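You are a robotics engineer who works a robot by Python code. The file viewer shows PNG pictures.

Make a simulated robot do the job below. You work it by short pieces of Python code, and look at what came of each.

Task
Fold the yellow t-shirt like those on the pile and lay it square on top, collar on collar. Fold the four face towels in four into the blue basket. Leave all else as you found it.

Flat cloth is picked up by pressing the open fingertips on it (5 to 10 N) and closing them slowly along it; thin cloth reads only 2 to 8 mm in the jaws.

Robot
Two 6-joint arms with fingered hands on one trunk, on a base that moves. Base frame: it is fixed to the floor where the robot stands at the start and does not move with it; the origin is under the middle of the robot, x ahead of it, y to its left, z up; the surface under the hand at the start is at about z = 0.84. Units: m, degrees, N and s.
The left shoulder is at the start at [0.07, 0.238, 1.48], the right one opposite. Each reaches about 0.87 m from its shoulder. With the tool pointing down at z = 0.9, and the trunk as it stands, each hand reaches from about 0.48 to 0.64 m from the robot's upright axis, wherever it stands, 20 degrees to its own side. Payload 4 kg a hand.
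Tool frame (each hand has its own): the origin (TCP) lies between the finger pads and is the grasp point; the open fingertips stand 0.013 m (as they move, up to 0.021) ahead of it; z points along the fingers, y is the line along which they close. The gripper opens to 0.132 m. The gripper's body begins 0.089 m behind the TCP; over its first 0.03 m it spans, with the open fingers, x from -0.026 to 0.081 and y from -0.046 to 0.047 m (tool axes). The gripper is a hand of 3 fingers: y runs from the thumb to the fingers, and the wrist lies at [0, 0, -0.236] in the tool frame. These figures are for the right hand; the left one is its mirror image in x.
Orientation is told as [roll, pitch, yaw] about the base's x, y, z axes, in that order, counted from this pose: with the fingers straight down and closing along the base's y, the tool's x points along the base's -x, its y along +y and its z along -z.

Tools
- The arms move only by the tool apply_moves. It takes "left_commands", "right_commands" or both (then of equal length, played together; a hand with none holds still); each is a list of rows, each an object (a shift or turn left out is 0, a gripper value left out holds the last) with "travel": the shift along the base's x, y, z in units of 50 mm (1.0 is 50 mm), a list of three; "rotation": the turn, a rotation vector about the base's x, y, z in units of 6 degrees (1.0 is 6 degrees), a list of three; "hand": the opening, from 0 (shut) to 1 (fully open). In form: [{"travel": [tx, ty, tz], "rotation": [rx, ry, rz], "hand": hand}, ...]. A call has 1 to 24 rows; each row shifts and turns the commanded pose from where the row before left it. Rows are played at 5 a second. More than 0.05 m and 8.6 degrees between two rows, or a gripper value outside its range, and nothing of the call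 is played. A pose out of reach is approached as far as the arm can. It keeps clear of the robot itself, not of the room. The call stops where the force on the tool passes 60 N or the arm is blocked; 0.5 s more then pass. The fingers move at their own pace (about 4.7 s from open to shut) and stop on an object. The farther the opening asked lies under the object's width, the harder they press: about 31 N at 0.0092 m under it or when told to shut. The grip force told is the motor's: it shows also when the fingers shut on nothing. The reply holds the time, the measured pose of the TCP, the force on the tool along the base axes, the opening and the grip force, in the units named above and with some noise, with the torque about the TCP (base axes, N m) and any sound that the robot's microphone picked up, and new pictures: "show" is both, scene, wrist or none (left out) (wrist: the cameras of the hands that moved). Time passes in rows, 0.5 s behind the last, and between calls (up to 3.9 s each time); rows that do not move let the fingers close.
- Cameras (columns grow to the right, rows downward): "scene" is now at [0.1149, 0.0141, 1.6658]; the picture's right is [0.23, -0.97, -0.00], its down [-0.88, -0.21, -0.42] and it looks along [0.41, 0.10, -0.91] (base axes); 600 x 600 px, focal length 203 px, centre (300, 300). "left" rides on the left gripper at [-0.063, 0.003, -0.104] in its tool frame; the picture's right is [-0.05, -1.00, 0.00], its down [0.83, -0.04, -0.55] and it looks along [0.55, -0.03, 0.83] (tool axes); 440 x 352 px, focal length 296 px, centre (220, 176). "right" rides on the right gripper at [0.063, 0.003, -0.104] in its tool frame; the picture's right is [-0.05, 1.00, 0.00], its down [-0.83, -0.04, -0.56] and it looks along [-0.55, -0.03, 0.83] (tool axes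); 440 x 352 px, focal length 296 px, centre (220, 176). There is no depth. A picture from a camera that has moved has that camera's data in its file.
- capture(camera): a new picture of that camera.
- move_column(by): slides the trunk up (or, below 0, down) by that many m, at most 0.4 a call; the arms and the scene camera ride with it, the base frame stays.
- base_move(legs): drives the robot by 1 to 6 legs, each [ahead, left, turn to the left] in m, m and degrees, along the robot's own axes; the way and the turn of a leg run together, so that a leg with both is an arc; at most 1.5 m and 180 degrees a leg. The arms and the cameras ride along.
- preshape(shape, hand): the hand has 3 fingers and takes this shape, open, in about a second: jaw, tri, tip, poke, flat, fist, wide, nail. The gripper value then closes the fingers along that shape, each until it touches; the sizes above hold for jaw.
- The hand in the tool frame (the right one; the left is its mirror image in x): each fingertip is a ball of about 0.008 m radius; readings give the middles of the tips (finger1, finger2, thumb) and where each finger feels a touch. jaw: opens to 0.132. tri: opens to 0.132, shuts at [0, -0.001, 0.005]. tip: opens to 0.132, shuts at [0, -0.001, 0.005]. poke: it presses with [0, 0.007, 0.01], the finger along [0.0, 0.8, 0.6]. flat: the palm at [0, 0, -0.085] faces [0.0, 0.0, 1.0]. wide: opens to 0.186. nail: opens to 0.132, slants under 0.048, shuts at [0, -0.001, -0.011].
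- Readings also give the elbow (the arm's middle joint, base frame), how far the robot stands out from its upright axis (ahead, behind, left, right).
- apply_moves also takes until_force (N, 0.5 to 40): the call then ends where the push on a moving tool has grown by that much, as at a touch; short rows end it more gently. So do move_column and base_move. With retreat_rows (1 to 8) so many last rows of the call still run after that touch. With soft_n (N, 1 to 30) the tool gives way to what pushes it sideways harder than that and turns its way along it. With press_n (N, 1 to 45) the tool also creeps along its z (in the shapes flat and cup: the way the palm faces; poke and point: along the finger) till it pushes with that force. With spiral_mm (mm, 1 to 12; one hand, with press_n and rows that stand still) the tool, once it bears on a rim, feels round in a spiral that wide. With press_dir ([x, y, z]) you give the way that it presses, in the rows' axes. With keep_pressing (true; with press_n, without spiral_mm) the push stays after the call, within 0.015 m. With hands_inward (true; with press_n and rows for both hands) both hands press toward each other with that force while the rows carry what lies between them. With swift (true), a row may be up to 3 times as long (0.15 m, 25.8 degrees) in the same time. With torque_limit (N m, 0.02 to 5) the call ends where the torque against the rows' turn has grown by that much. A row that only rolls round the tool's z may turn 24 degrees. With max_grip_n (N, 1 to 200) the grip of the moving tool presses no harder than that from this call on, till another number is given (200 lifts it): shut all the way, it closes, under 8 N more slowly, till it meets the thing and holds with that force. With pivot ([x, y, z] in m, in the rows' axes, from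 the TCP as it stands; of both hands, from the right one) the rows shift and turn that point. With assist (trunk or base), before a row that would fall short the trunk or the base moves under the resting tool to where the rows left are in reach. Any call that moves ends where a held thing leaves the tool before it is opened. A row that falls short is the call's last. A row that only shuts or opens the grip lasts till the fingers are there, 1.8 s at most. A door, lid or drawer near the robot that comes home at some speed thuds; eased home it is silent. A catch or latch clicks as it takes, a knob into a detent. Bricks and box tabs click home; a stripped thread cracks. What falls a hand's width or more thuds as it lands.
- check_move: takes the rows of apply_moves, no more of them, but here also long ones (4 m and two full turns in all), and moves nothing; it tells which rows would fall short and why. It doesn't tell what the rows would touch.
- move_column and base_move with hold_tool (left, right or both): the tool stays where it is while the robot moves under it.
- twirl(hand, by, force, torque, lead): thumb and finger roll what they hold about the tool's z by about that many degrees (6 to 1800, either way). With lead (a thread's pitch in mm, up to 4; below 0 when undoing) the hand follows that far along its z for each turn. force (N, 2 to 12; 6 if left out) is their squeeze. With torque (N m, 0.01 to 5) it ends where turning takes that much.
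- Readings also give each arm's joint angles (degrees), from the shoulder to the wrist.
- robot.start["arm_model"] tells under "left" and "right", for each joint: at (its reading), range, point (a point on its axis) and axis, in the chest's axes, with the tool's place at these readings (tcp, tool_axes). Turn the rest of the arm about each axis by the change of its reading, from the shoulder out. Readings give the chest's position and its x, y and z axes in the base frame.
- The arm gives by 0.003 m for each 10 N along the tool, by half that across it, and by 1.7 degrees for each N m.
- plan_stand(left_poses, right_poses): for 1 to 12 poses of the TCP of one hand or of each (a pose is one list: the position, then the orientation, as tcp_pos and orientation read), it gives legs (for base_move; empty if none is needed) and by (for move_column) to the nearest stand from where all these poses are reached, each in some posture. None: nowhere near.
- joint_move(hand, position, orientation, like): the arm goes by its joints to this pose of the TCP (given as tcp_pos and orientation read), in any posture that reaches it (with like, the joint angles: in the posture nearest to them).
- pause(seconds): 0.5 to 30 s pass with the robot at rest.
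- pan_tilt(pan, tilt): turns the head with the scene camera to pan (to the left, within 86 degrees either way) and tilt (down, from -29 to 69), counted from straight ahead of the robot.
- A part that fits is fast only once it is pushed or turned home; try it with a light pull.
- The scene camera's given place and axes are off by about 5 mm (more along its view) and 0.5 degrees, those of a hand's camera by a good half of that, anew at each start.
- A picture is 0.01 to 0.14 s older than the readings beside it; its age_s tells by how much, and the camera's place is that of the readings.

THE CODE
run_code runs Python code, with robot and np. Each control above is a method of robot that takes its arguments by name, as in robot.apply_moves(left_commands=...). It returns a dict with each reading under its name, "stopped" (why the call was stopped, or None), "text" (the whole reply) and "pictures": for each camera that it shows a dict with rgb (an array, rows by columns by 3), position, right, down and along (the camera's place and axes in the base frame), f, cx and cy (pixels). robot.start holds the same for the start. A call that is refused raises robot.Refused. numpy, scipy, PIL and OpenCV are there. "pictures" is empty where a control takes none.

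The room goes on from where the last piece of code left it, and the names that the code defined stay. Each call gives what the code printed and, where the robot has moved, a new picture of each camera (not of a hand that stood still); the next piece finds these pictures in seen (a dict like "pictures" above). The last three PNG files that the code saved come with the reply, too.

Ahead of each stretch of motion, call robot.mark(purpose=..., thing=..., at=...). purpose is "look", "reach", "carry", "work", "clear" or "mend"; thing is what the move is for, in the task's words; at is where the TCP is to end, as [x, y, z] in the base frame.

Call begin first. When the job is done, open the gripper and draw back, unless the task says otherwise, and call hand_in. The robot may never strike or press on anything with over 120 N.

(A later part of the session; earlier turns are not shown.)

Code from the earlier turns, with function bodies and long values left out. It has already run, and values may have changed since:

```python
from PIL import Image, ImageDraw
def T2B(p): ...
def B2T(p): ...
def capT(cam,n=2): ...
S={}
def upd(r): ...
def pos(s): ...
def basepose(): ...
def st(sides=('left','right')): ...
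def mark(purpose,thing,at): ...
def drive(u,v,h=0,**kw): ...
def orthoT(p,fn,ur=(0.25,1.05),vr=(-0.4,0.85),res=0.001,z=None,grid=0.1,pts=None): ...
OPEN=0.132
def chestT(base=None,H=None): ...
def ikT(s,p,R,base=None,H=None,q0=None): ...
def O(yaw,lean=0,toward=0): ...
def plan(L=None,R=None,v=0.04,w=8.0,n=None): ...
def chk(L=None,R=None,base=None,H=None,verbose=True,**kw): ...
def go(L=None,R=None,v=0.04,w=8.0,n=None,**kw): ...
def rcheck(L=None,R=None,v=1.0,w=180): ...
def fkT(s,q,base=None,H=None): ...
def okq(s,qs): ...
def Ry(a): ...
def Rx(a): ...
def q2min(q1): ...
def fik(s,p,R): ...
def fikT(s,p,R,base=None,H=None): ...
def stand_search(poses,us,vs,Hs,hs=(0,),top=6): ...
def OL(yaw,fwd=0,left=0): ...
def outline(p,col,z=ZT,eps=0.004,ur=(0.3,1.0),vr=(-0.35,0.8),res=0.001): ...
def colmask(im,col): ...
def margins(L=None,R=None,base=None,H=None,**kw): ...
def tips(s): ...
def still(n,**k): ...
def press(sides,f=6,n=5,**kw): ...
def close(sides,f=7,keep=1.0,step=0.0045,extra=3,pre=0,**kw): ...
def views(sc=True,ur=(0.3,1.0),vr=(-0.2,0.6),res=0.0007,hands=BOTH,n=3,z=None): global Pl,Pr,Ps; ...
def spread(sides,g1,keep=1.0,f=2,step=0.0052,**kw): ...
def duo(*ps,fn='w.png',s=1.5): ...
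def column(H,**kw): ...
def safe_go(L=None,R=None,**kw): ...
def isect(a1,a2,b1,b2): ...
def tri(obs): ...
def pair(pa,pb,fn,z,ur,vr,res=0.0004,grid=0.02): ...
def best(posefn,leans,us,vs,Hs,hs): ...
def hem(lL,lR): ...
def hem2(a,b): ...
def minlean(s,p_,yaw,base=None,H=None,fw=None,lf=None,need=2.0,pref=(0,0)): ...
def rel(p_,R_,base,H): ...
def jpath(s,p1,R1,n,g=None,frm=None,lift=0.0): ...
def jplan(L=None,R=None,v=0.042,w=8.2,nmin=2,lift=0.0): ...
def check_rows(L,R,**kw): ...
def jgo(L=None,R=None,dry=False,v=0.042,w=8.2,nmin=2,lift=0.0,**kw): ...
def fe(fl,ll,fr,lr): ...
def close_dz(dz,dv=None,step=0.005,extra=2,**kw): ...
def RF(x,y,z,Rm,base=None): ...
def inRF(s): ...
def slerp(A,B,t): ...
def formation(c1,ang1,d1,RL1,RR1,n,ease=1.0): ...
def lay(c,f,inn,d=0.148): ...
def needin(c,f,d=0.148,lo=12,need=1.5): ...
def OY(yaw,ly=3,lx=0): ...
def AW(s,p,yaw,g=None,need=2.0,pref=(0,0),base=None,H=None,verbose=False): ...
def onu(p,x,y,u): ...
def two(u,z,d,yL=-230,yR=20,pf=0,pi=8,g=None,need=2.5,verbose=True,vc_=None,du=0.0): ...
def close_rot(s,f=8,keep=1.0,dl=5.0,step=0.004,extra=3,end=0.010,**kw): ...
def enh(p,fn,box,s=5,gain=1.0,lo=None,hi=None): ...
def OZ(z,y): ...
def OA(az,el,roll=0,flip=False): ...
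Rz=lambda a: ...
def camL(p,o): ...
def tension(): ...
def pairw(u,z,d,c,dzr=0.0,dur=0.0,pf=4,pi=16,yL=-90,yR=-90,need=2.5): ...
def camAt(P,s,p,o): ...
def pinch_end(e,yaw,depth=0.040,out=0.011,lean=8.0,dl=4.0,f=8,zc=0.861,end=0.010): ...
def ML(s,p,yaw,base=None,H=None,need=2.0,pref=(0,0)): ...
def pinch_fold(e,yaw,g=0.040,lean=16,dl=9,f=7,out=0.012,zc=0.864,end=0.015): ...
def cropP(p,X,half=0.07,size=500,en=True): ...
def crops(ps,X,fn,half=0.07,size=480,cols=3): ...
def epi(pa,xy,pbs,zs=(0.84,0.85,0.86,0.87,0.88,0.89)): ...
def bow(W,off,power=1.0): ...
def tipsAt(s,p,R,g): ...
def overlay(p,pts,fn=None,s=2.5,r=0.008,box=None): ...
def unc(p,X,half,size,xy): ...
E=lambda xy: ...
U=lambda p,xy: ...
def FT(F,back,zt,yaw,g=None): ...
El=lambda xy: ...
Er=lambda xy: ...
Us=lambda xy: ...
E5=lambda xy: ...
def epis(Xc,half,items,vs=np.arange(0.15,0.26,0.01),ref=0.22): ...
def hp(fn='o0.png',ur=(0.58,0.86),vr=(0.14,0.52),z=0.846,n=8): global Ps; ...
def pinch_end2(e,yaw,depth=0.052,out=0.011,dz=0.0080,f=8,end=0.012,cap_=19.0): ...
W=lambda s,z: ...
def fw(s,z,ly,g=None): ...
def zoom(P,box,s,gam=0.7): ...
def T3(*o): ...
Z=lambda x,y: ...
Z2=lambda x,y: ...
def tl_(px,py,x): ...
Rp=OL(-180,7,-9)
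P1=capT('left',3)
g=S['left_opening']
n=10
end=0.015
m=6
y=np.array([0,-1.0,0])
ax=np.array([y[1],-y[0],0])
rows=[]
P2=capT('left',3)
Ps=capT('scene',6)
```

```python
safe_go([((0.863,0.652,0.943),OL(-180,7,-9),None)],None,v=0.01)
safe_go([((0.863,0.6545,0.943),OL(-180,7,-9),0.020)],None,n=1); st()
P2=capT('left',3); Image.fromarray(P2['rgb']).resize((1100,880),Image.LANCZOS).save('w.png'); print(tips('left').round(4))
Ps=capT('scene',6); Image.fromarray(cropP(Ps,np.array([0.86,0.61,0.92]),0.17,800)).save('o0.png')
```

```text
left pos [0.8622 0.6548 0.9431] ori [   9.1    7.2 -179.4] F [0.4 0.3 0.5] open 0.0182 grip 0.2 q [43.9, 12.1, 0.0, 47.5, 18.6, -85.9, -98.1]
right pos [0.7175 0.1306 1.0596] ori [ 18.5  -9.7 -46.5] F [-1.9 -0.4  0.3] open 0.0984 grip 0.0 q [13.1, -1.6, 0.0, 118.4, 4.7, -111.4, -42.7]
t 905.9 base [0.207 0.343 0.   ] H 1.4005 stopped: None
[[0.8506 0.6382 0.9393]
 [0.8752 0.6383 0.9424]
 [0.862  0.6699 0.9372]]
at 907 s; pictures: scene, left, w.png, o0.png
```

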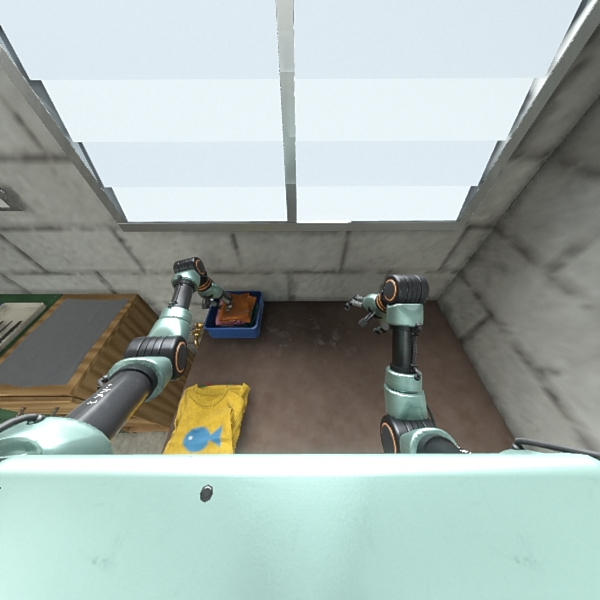

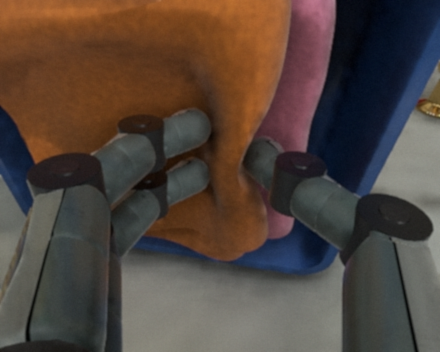

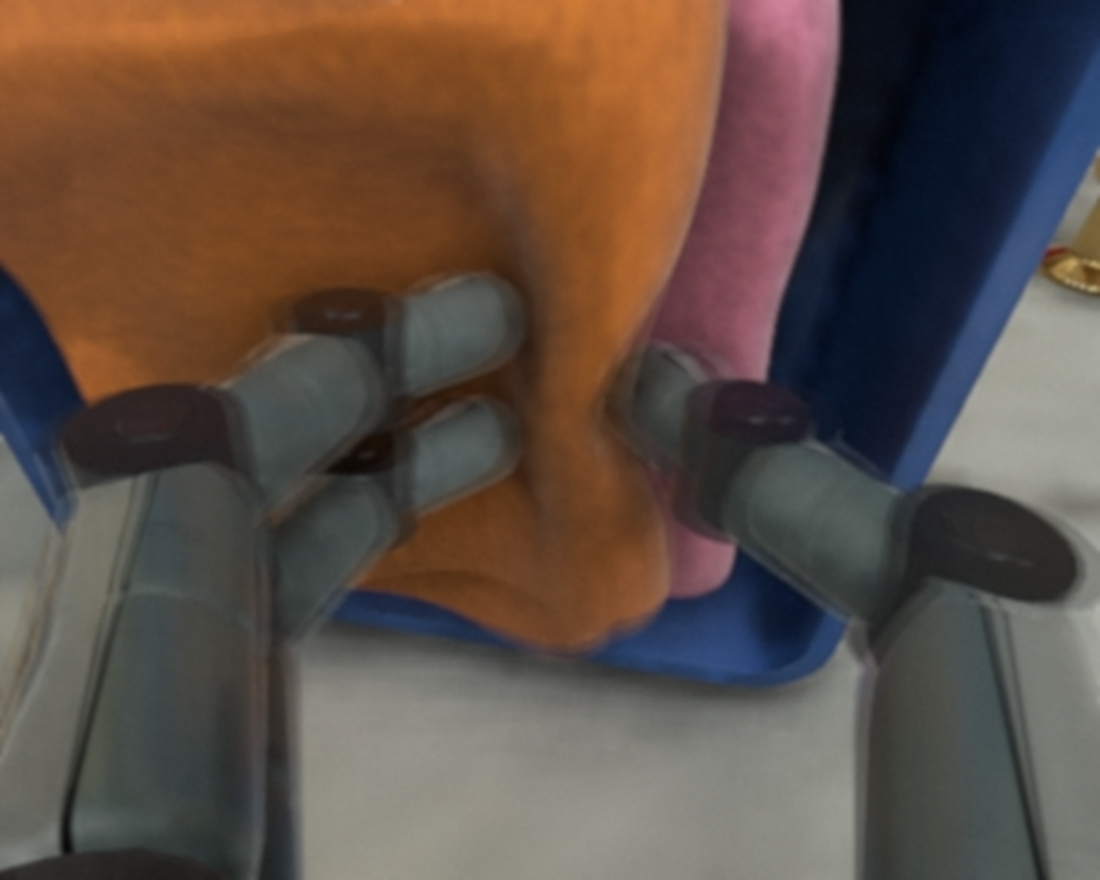

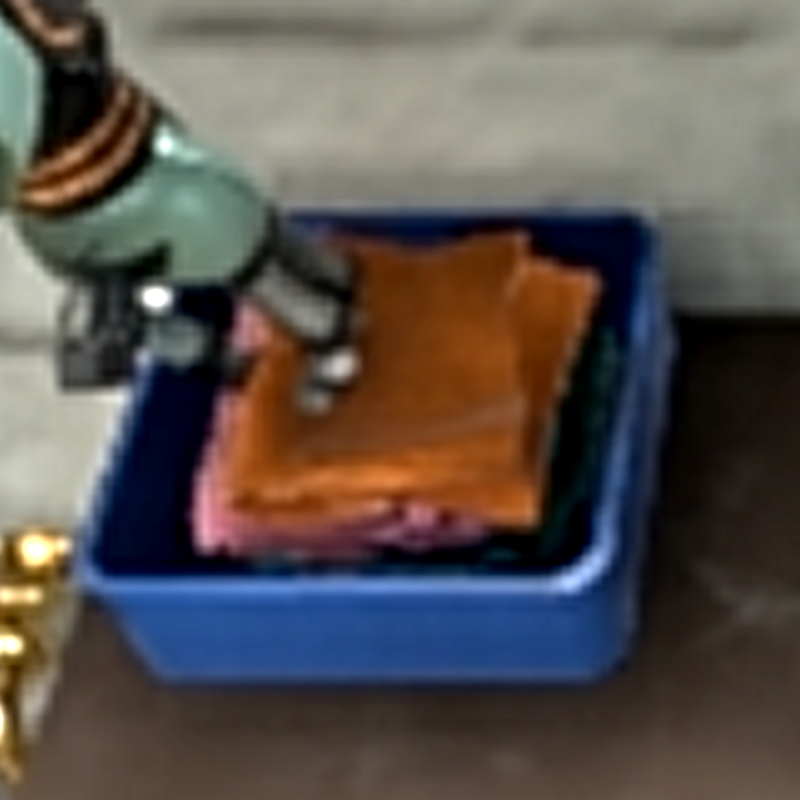

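```python
safe_go([((0.863,0.650,0.941),OL(-180,7,-5),0.034),((0.863,0.650,0.9325),OL(-180,7,-2),0.034)],None,n=2)
print(tips('left').round(4).tolist(),B2T(S['left_ft_force']).round(1),S['left_opening']); P1=capT('left',1)
g=S['left_opening']; n=9; end=0.015; m=5; y=np.array([0,-1.0,0]); ax=np.array([y[1],-y[0],0]); rows=[]
for i in range(n):
    on=1.0 if i<m else 0.0
    rows.append({'travel':(T2B((y*(g-end)/2*0.8+np.array([0,0,-0.002]))/m*on)/0.05).tolist(),'rotation':(T2B(ax)*6/m*on/6).tolist(),'hand':float(max(0,g*(1-(i+1)/n))/OPEN)})
upd(robot.apply_moves(left_commands=rows+still(3,hand=0.0)))
print('closed',tips('left').round(4).tolist(),S['left_opening'],S['left_gripper_force'],B2T(S['left_ft_force']).round(1))
P2=capT('left',2); Image.fromarray(np.hstack([P1['rgb'],P2['rgb']])).resize((1760,704),Image.LANCZOS).save('w.png')
```

```text
[[0.8528, 0.625, 0.9273], [0.8764, 0.6243, 0.93], [0.8647, 0.6751, 0.9276]] [0.5 0.6 1.3] 0.034
closed [[0.8517, 0.6297, 0.9272], [0.8755, 0.6297, 0.9295], [0.8635, 0.6511, 0.9276]] 0.0113 31.6 [ 0.5 -0.1  1.3]
at 912 s; pictures: scene, left, w.png
```

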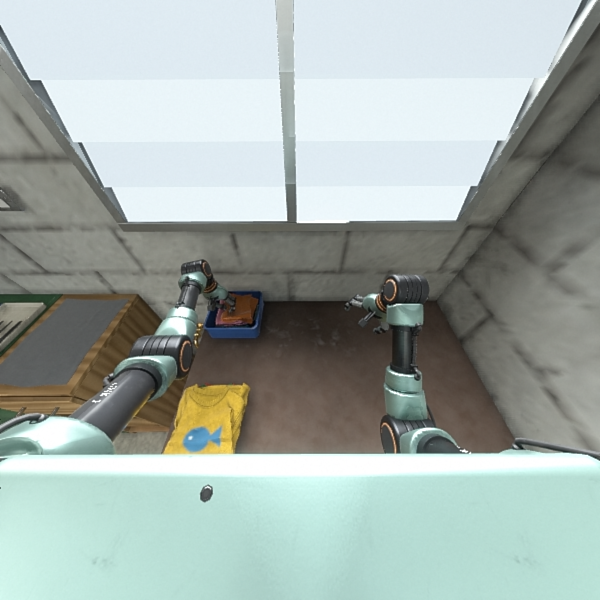

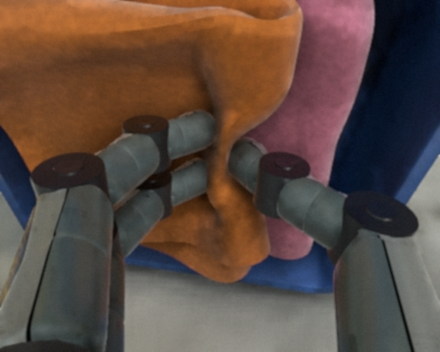

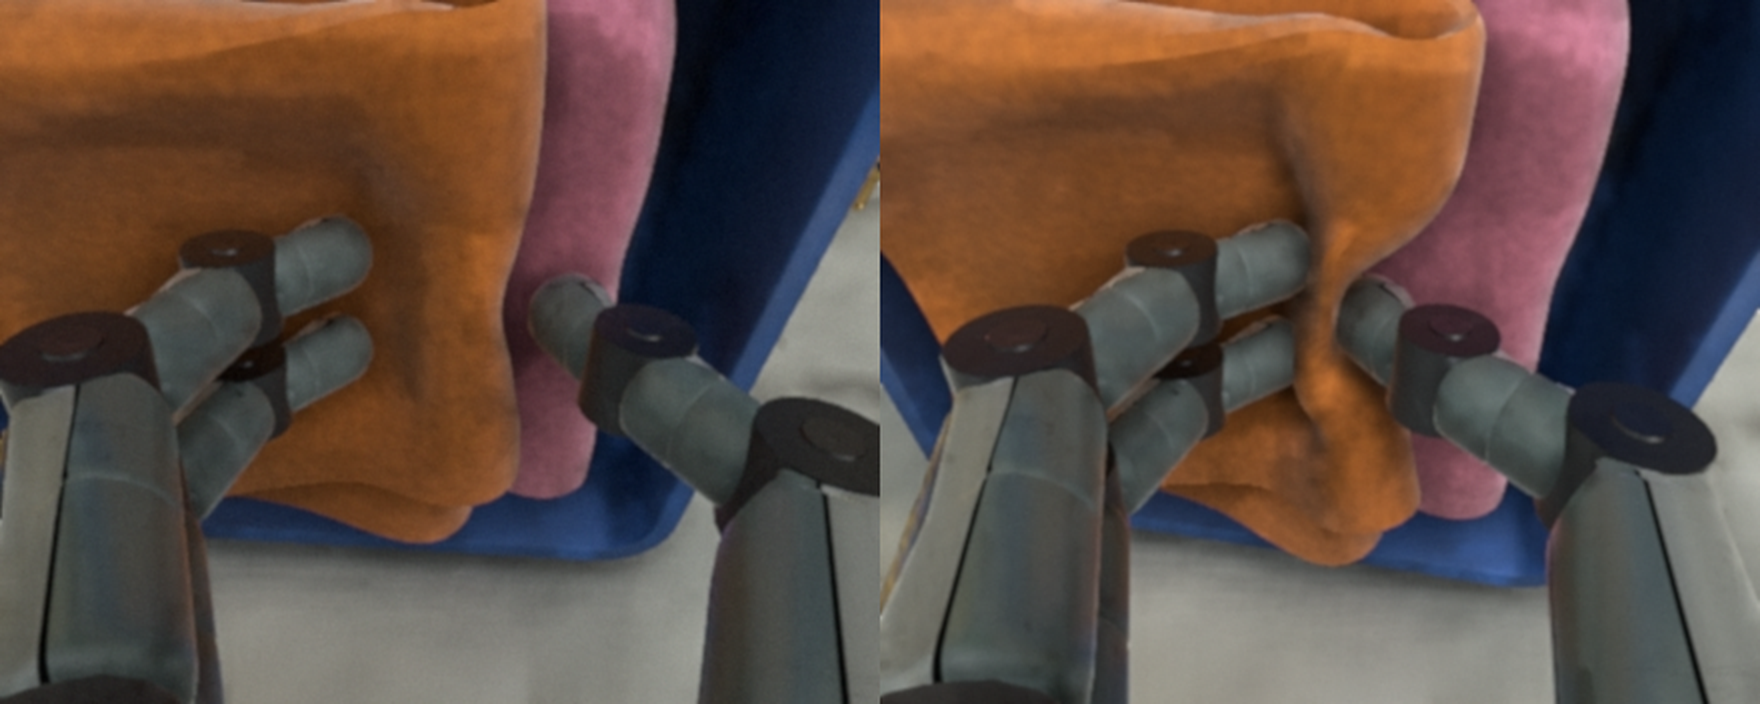

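```python
mark('mend','pink face towel',(0.863,0.52,1.05))
L=[((0.863,0.632,0.957),OL(-180,7,-5),None),((0.863,0.610,0.992),OL(-180,8,-7),None),((0.863,0.572,1.022),OL(-180,9,-8),None),((0.863,0.53,1.048),OL(-180,10,-8),None)]
print(margins(L,None)); safe_go(L,None,v=[0.012,0.015,0.017,0.018]); st()
P2=capT('left',3); Image.fromarray(P2['rgb']).resize((1100,880),Image.LANCZOS).save('w.png')
Ps=capT('scene',6); Image.fromarray(cropP(Ps,np.array([0.86,0.59,0.94]),0.19,800)).save('o0.png')
orthoT(P2,'o1.png',ur=(0.76,0.98),vr=(0.49,0.74),res=0.0003,z=0.905,grid=0.02)
```

```text
{'left': (13.0, 0, 7)}
left pos [0.8624 0.5298 1.0482] ori [   8.1    9.7 -179.2] F [0.4 0.5 0.3] open 0.0113 grip 30.6 q [42.7, -1.6, 0.0, 70.2, 6.7, -102.7, -86.6]
right pos [0.7175 0.1304 1.0595] ori [ 18.5  -9.6 -46.5] F [-1.8 -0.4  0.3] open 0.0984 grip 0.0 q [13.1, -1.6, 0.0, 118.4, 4.7, -111.4, -42.7]
t 914.7 base [0.207 0.343 0.   ] H 1.4005 stopped: None
at 916 s; pictures: scene, left, w.png, o0.png, o1.png
```

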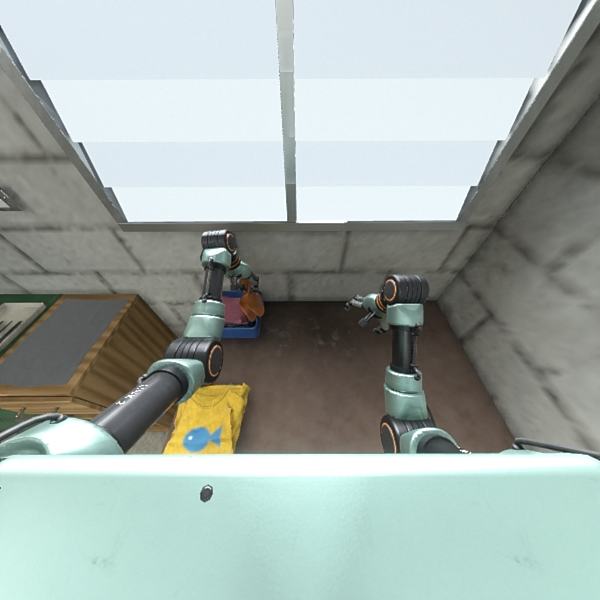

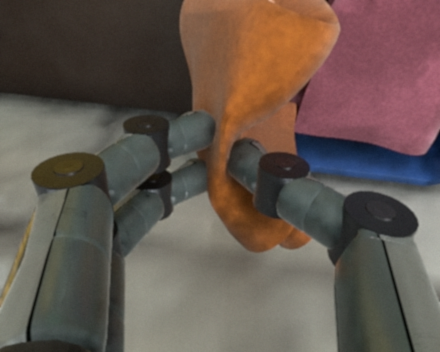

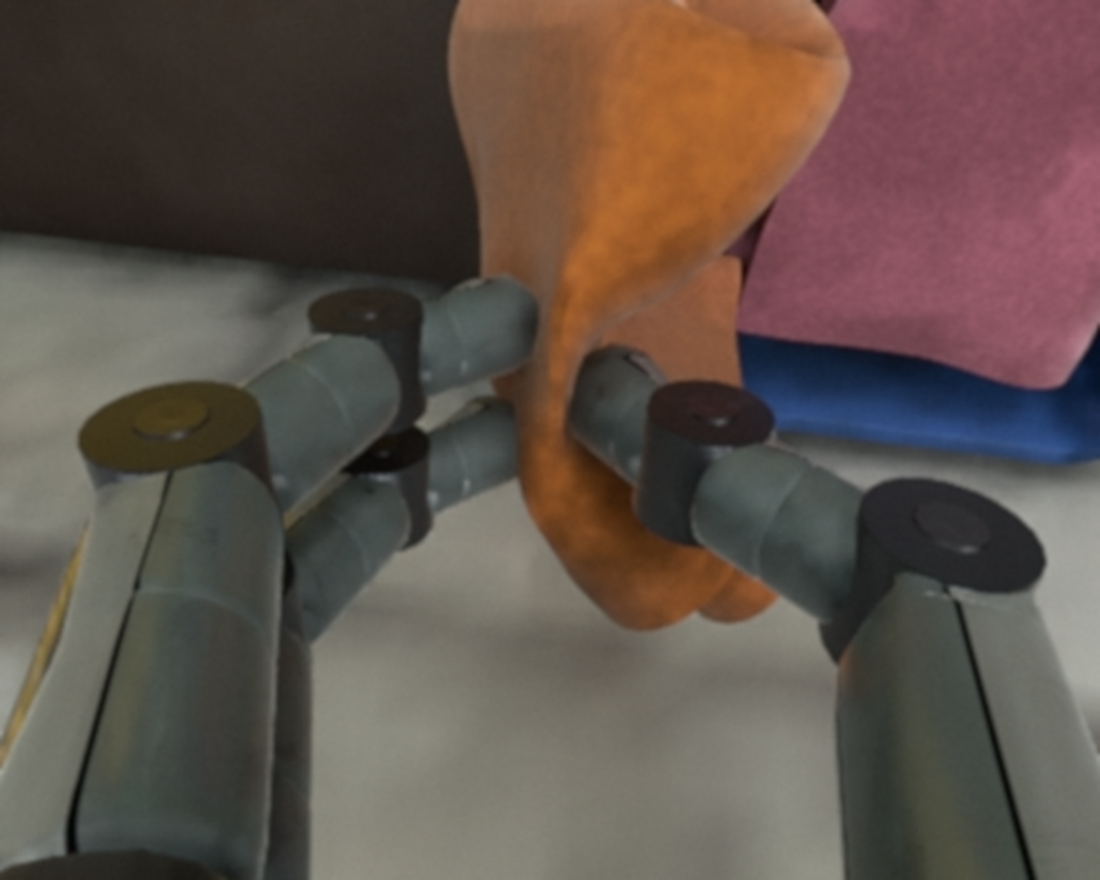

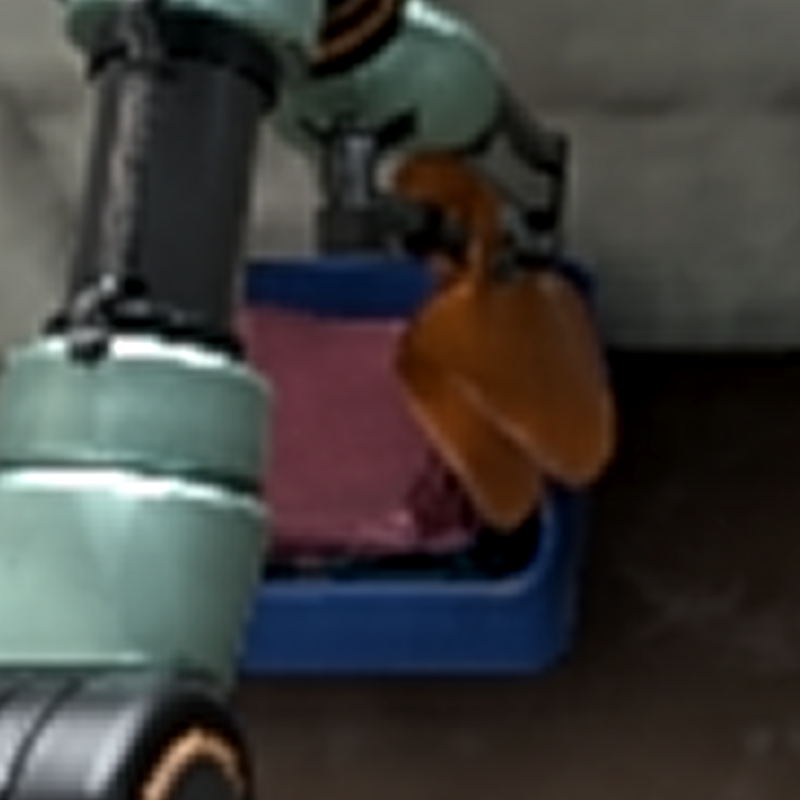

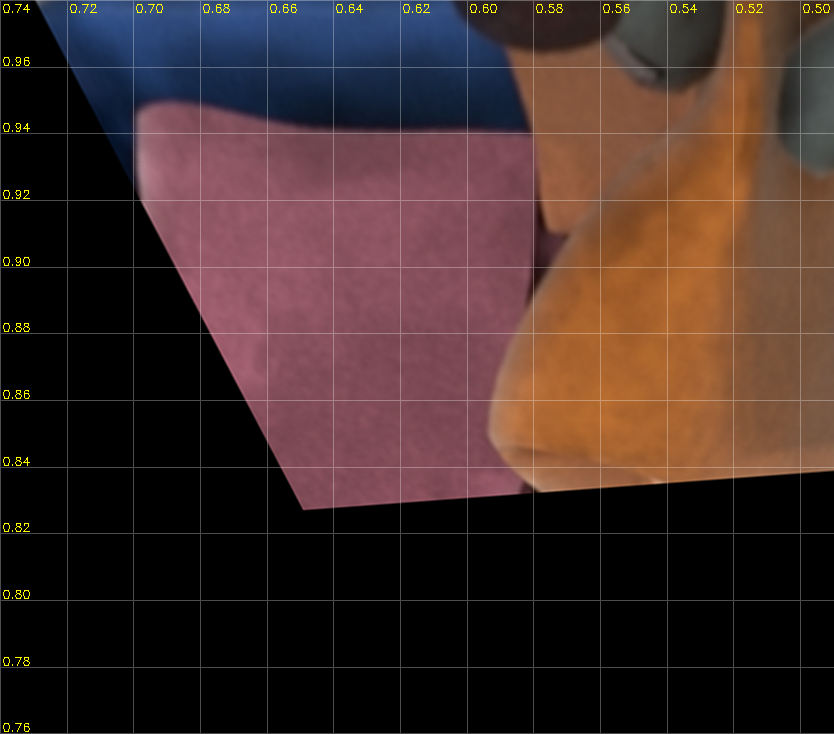

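```python
mark('carry','orange face towel',(0.863,0.582,0.938))
L=[((0.863,0.555,1.07),OL(-180,11,-5),None),((0.863,0.66,1.075),OL(-180,10,2),None),((0.862,0.755,1.06),OL(-180,8,6),None),((0.862,0.775,1.02),OL(-180,7,8),None)]
print(margins(L,None)); safe_go(L,None,v=[0.02,0.028,0.026,0.018]); st()
P2=capT('left',3); Image.fromarray(P2['rgb']).resize((1100,880),Image.LANCZOS).save('w.png')
Ps=capT('scene',8); Image.fromarray(cropP(Ps,np.array([0.86,0.66,0.94]),0.2,900)).save('o0.png')
orthoT(P2,'o1.png',ur=(0.76,0.98),vr=(0.49,0.80),res=0.0003,z=0.905,grid=0.02)
```

```text
{'left': (9.9, 2, 9)}
left pos [0.8625 0.7755 1.0195] ori [ -8.    7.4 179.2] F [0.6 0.2 0.5] open 0.0108 grip 31.1 q [46.9, 18.4, 0.0, 54.3, 6.3, -93.3, -101.8]
right pos [0.7175 0.131  1.0597] ori [ 18.5  -9.7 -46.5] F [-1.8 -0.3  0.3] open 0.0984 grip 0.1 q [13.1, -1.6, 0.0, 118.4, 4.7, -111.4, -42.7]
t 918.6 base [0.207 0.343 0.   ] H 1.4005 stopped: None
at 920 s; pictures: scene, left, w.png, o0.png, o1.png
```

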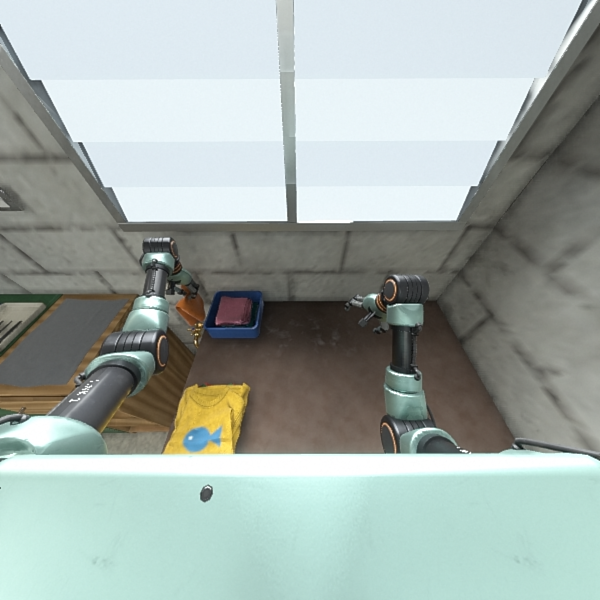

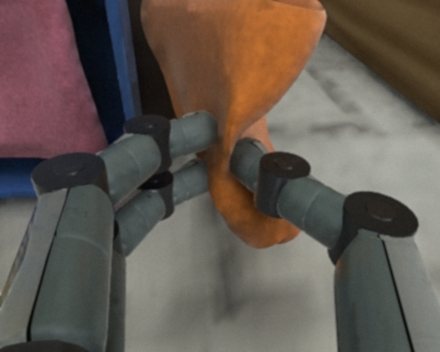

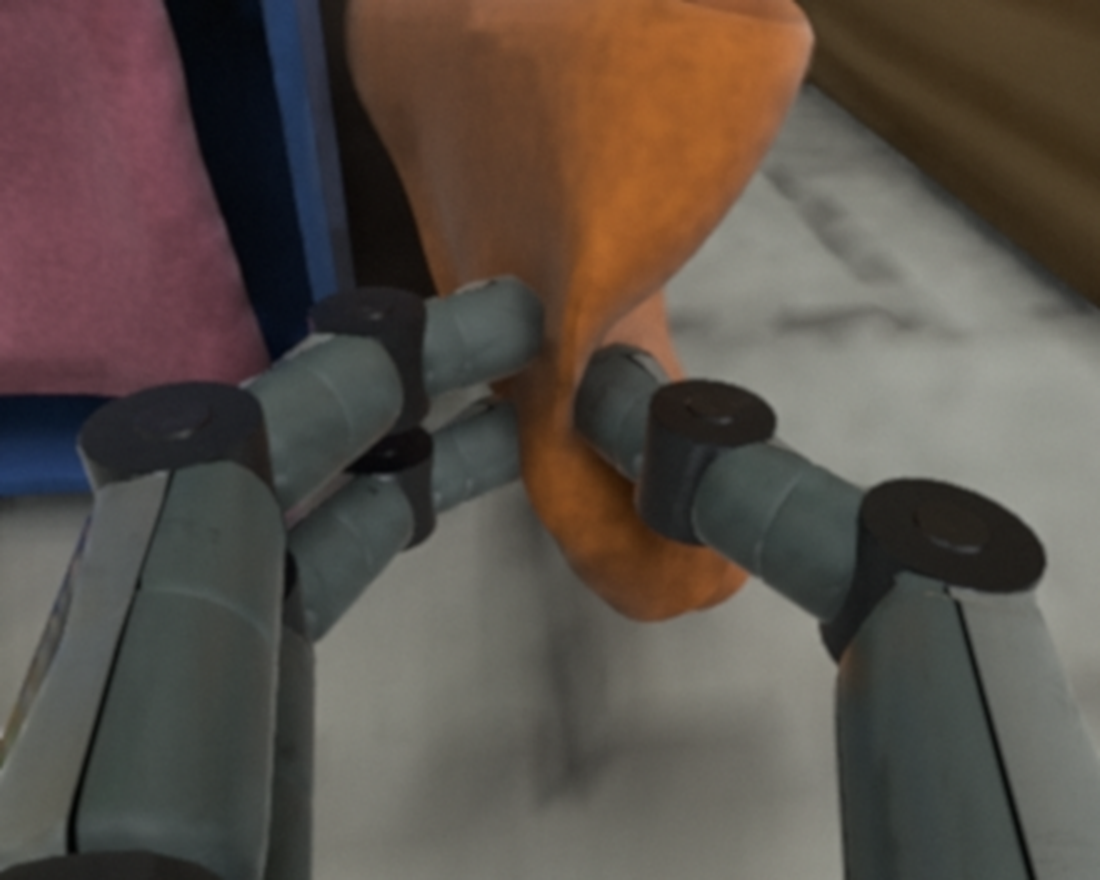

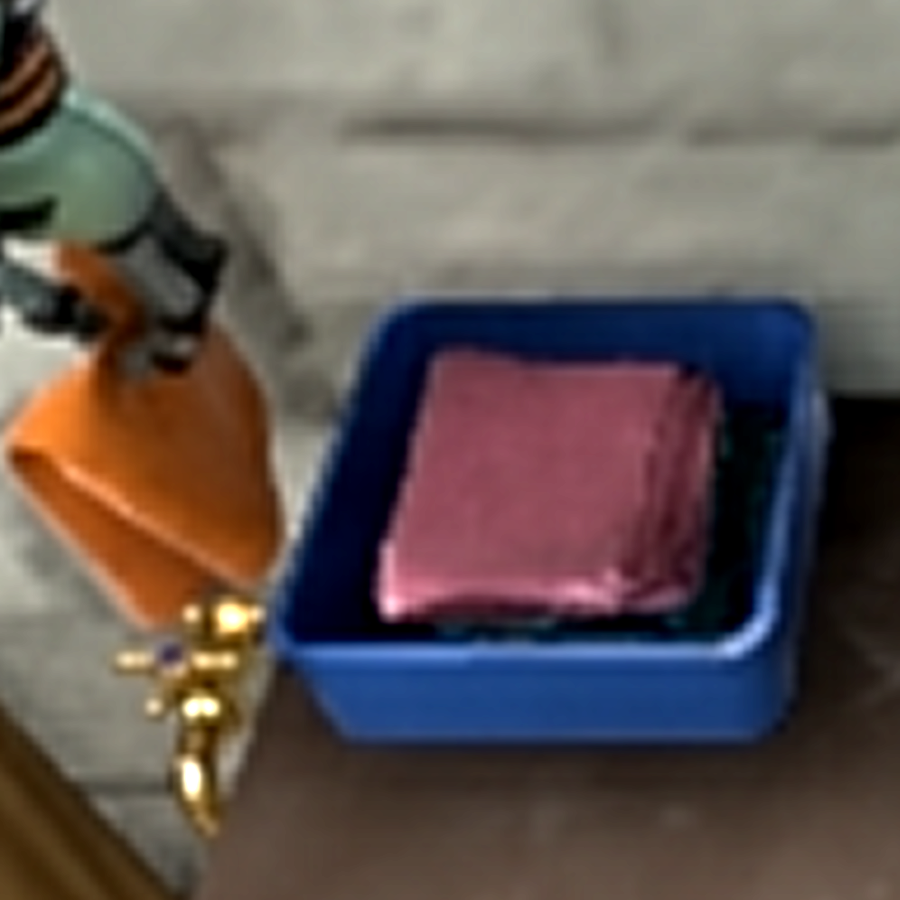

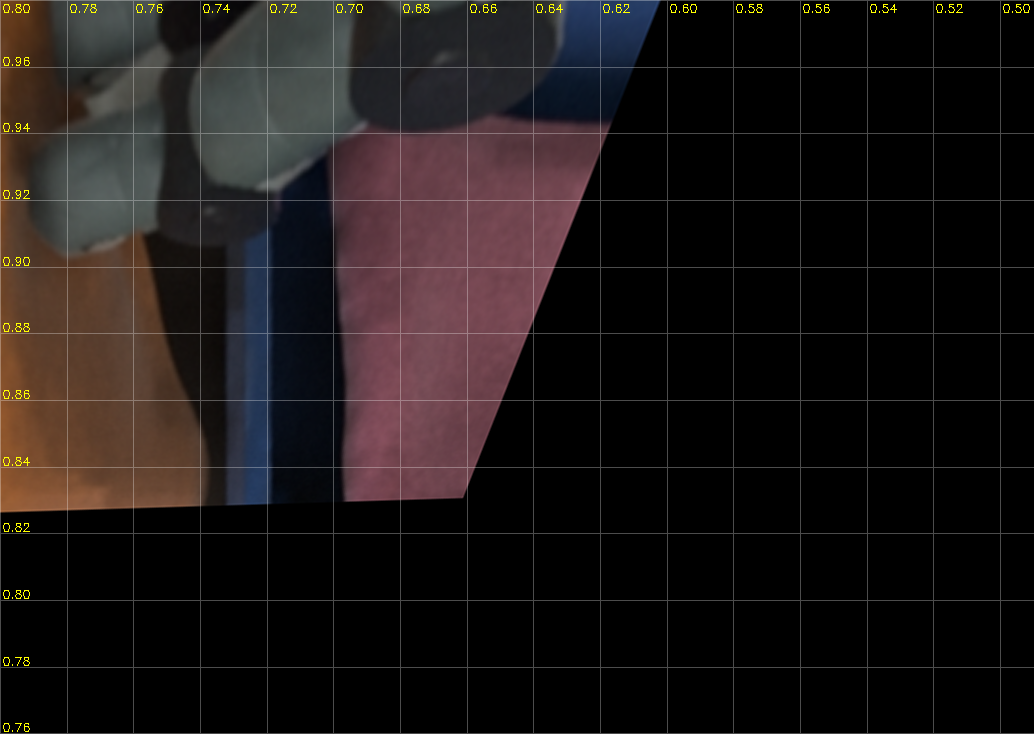

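```python
L=[((0.857,0.768,1.002),OL(-180,7,11),None),((0.855,0.725,0.992),OL(-180,7,16),None),((0.855,0.665,0.982),OL(-180,7,19),None),((0.855,0.615,0.966),OL(-180,7,18),None),((0.855,0.592,0.952),OL(-180,7,15),None)]
print(margins(L,None)); safe_go(L,None,v=[0.014,0.02,0.022,0.018,0.012]); st()
P2=capT('left',3); Image.fromarray(P2['rgb']).resize((1100,880),Image.LANCZOS).save('w.png')
Ps=capT('scene',8); Image.fromarray(cropP(Ps,np.array([0.86,0.62,0.93]),0.18,900)).save('o0.png')
orthoT(P2,'o1.png',ur=(0.76,0.98),vr=(0.49,0.76),res=0.0003,z=0.925,grid=0.02)
```

```text
{'left': (11.0, 7, 8)}
left pos [0.8553 0.5917 0.9518] ori [-15.4   6.7 179. ] F [0.3 0.7 0.7] open 0.0106 grip 31.2 q [40.6, -4.9, 0.0, 55.1, -19.4, -89.5, -87.7]
right pos [0.7175 0.13   1.0595] ori [ 18.5  -9.6 -46.5] F [-1.9 -0.2  0.2] open 0.0984 grip 0.2 q [13.1, -1.6, 0.0, 118.4, 4.7, -111.3, -42.7]
t 923.8 base [0.207 0.343 0.   ] H 1.4005 stopped: None
at 924 s; pictures: scene, left, w.png, o0.png, o1.png
```

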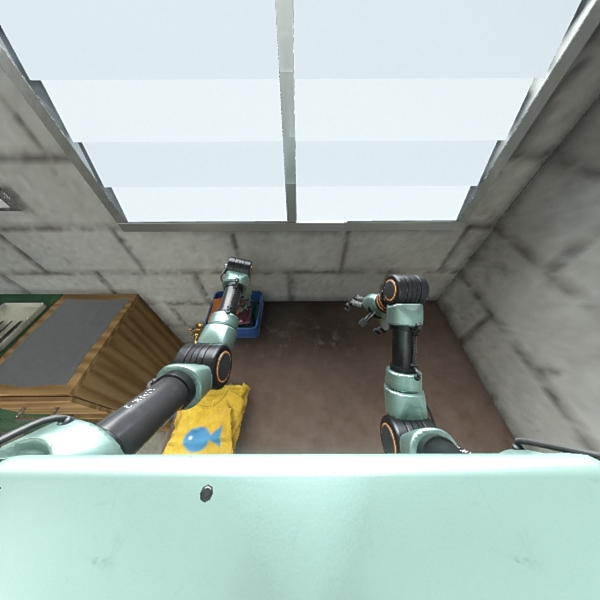

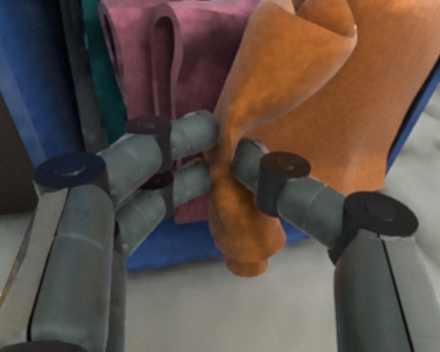

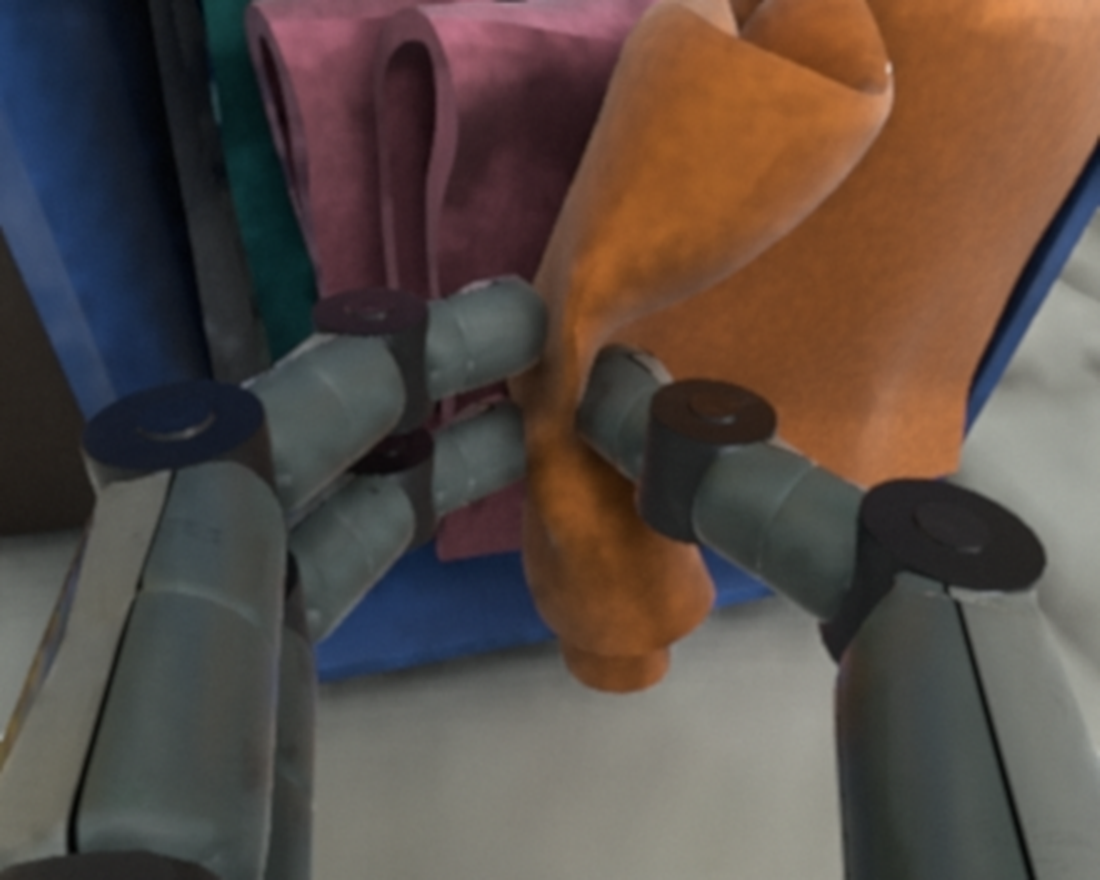

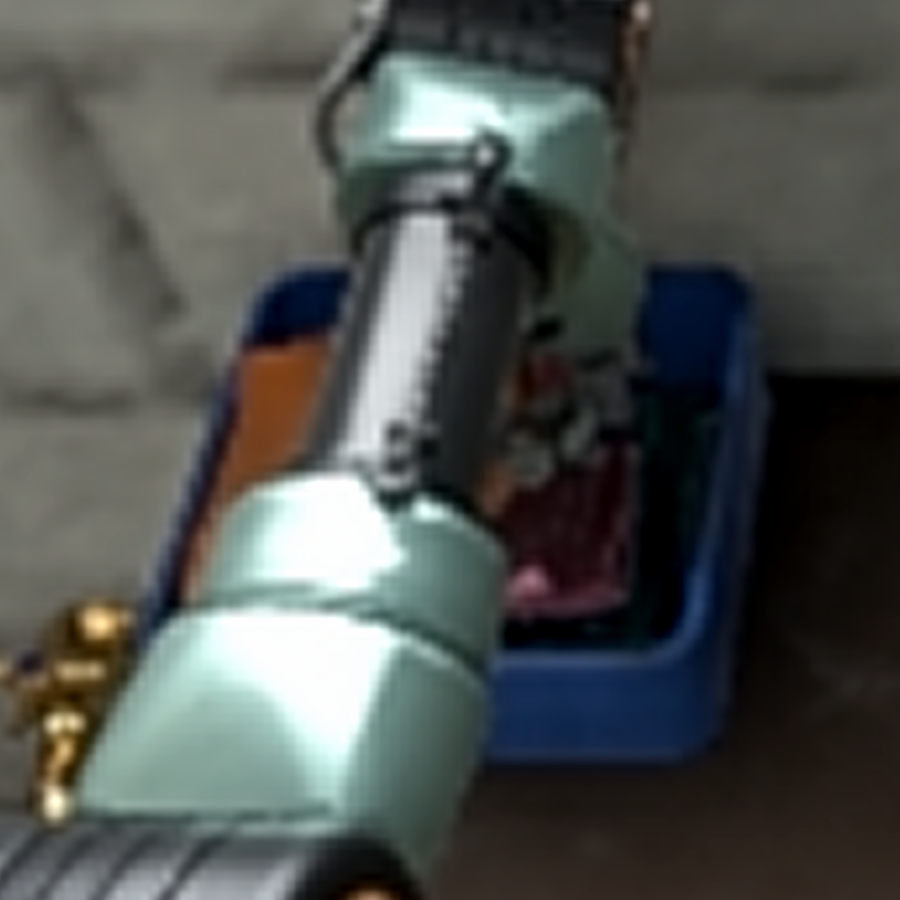

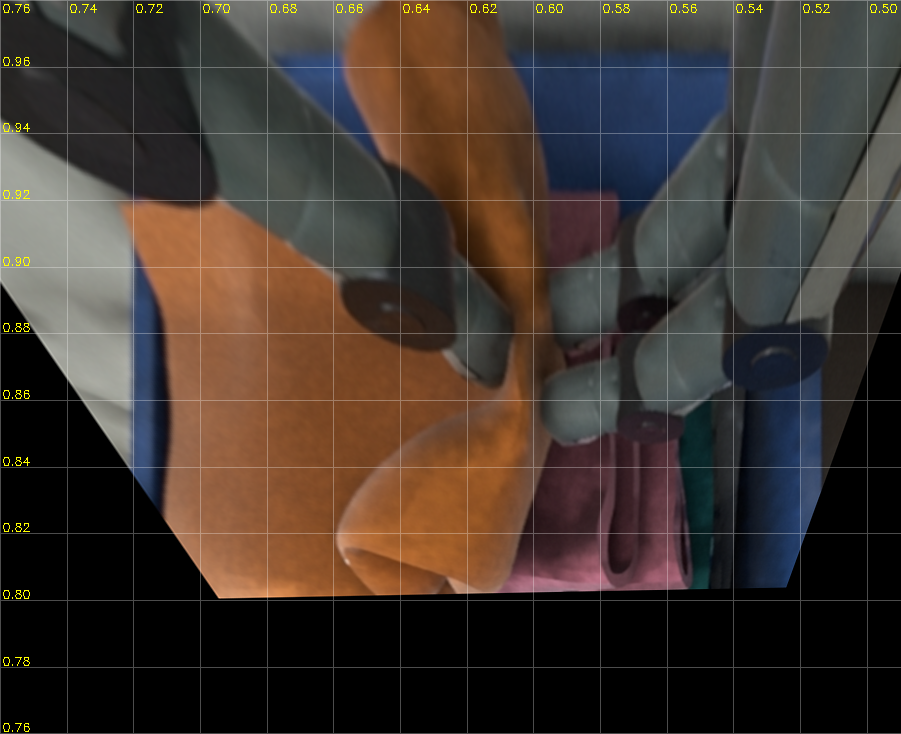

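```python
safe_go([((0.856,0.574,0.944),OL(-180,7,16),None),((0.856,0.565,0.936),OL(-180,7,17),None)],None,v=0.008,until_force=4); st()
Pa=capT('left',1); z_=pos('left')[2]
mark('clear','orange face towel',(0.80,0.52,1.03))
safe_go([((0.856,0.571,z_+0.003),OL(-180,7,17),0.028)],None,n=3)
Pb=capT('left',3)
Image.fromarray(np.hstack([Pa['rgb'],Pb['rgb']])).resize((1760,704),Image.LANCZOS).save('w.png')
orthoT(Pb,'o1.png',ur=(0.76,0.98),vr=(0.49,0.76),res=0.0003,z=0.925,grid=0.02); print(tips('left').round(4))
```

```text
left pos [0.8559 0.5649 0.9362] ori [-16.7   7.  179. ] F [0.4 1.1 1. ] open 0.0106 grip 30.5 q [41.4, -8.2, 0.0, 50.2, -23.4, -86.2, -84.2]
right pos [0.7174 0.13   1.0595] ori [ 18.5  -9.6 -46.5] F [-1.9 -0.2  0.3] open 0.0984 grip 0.1 q [13.1, -1.6, 0.0, 118.4, 4.7, -111.3, -42.7]
t 925.5 base [0.207 0.343 0.   ] H 1.4005 stopped: None
[[0.8445 0.5511 0.9263]
 [0.8698 0.5507 0.9302]
 [0.8569 0.5947 0.9419]]
at 927 s; pictures: scene, left, w.png, o1.png
```

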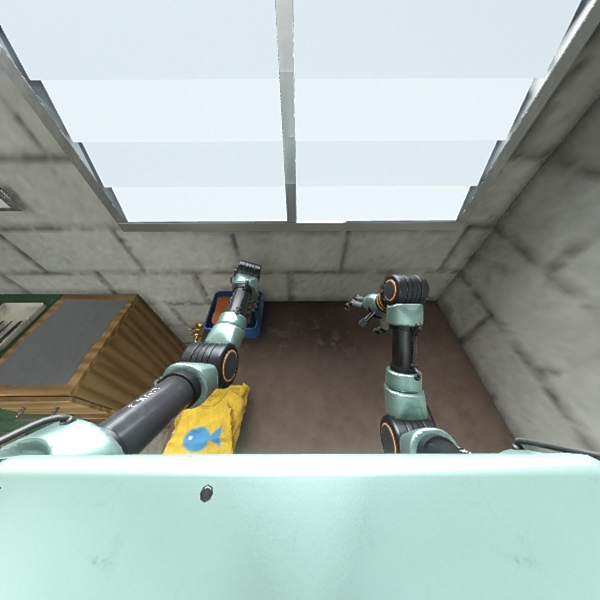

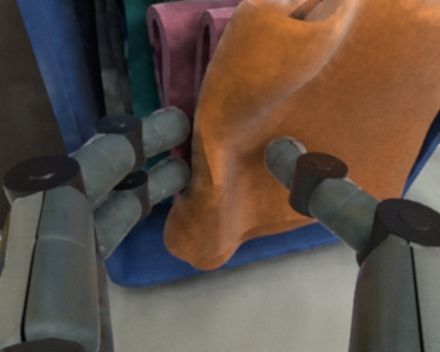

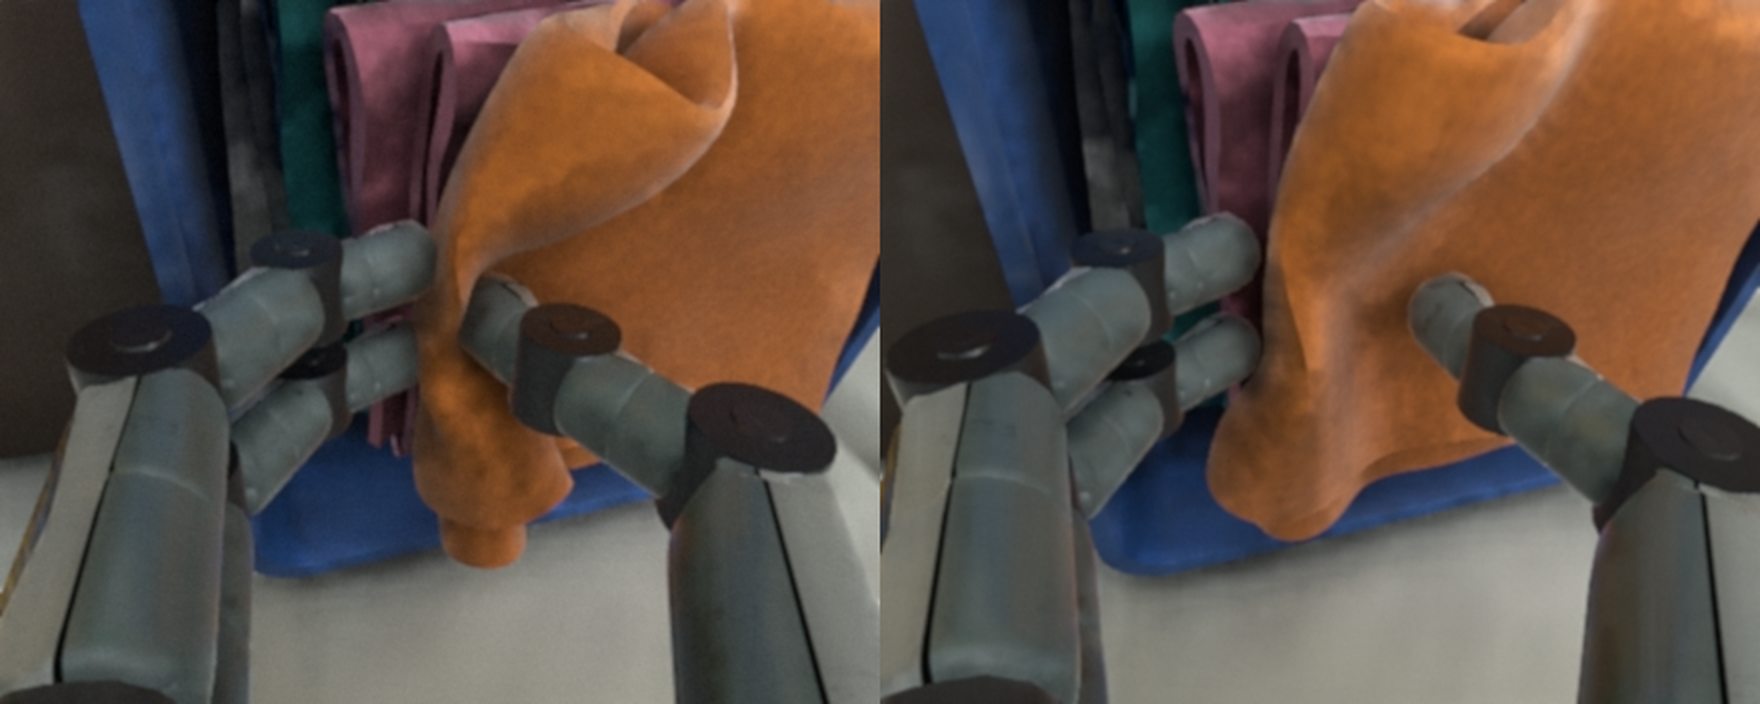

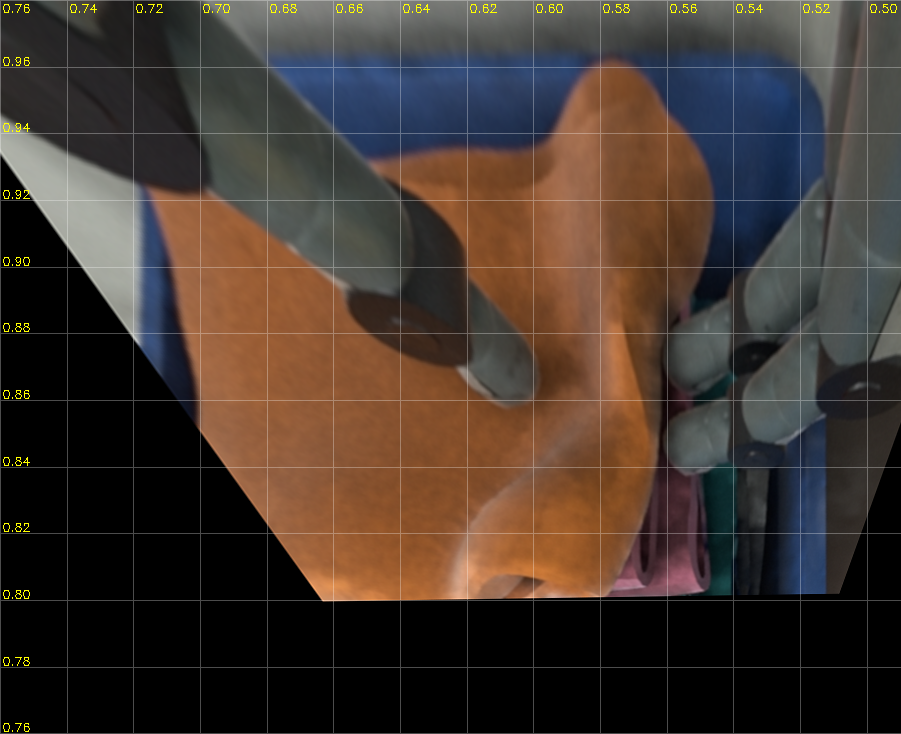

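```python
Ps=capT('scene',6); Pl=capT('left',3)
Image.fromarray(cropP(Ps,(0.86,0.62,0.92),0.16,800)).save('a.png')
Image.fromarray(Pl['rgb']).resize((1100,880),Image.LANCZOS).save('b.png')
print(pos('left'),tips('left'),S['left_force'] if 'left_force' in S else [k for k in S])
```

```text
[0.8559351  0.57088951 0.9395    ] [[0.84445516 0.55108421 0.92632537]
 [0.86977561 0.55067763 0.9301528 ]
 [0.85690345 0.59474375 0.94194279]] ['stopped', 'text', 'time_s', 'left_tcp_pos', 'left_orientation', 'left_ft_force', 'left_moment', 'left_opening', 'left_gripper_force', 'left_shape', 'left_fingertips', 'left_joint angles', 'left_elbow', 'right_tcp_pos', 'right_orientation', 'right_ft_force', 'right_moment', 'right_opening', 'right_gripper_force', 'right_shape', 'right_fingertips', 'right_joint angles', 'right_elbow', 'trunk travel left (down, up)', 'robot x, y, heading', 'stands out', 'chest position', 'chest axes', 'head pan, tilt', 'right hand out of reach, approached as far as the arm can', "left joints allow a turn about the tool's z of", "right joints allow a turn about the tool's z of", 'left_mean force', 'right_mean force', 'stopped in row 4 (right hand)', 'right_touch', 'stopped in row 3 (left hand)', 'left_touch', 'left hand out of reach, approached as far as the arm can', 'cut short']
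at 927 s; pictures: a.png, b.png
```

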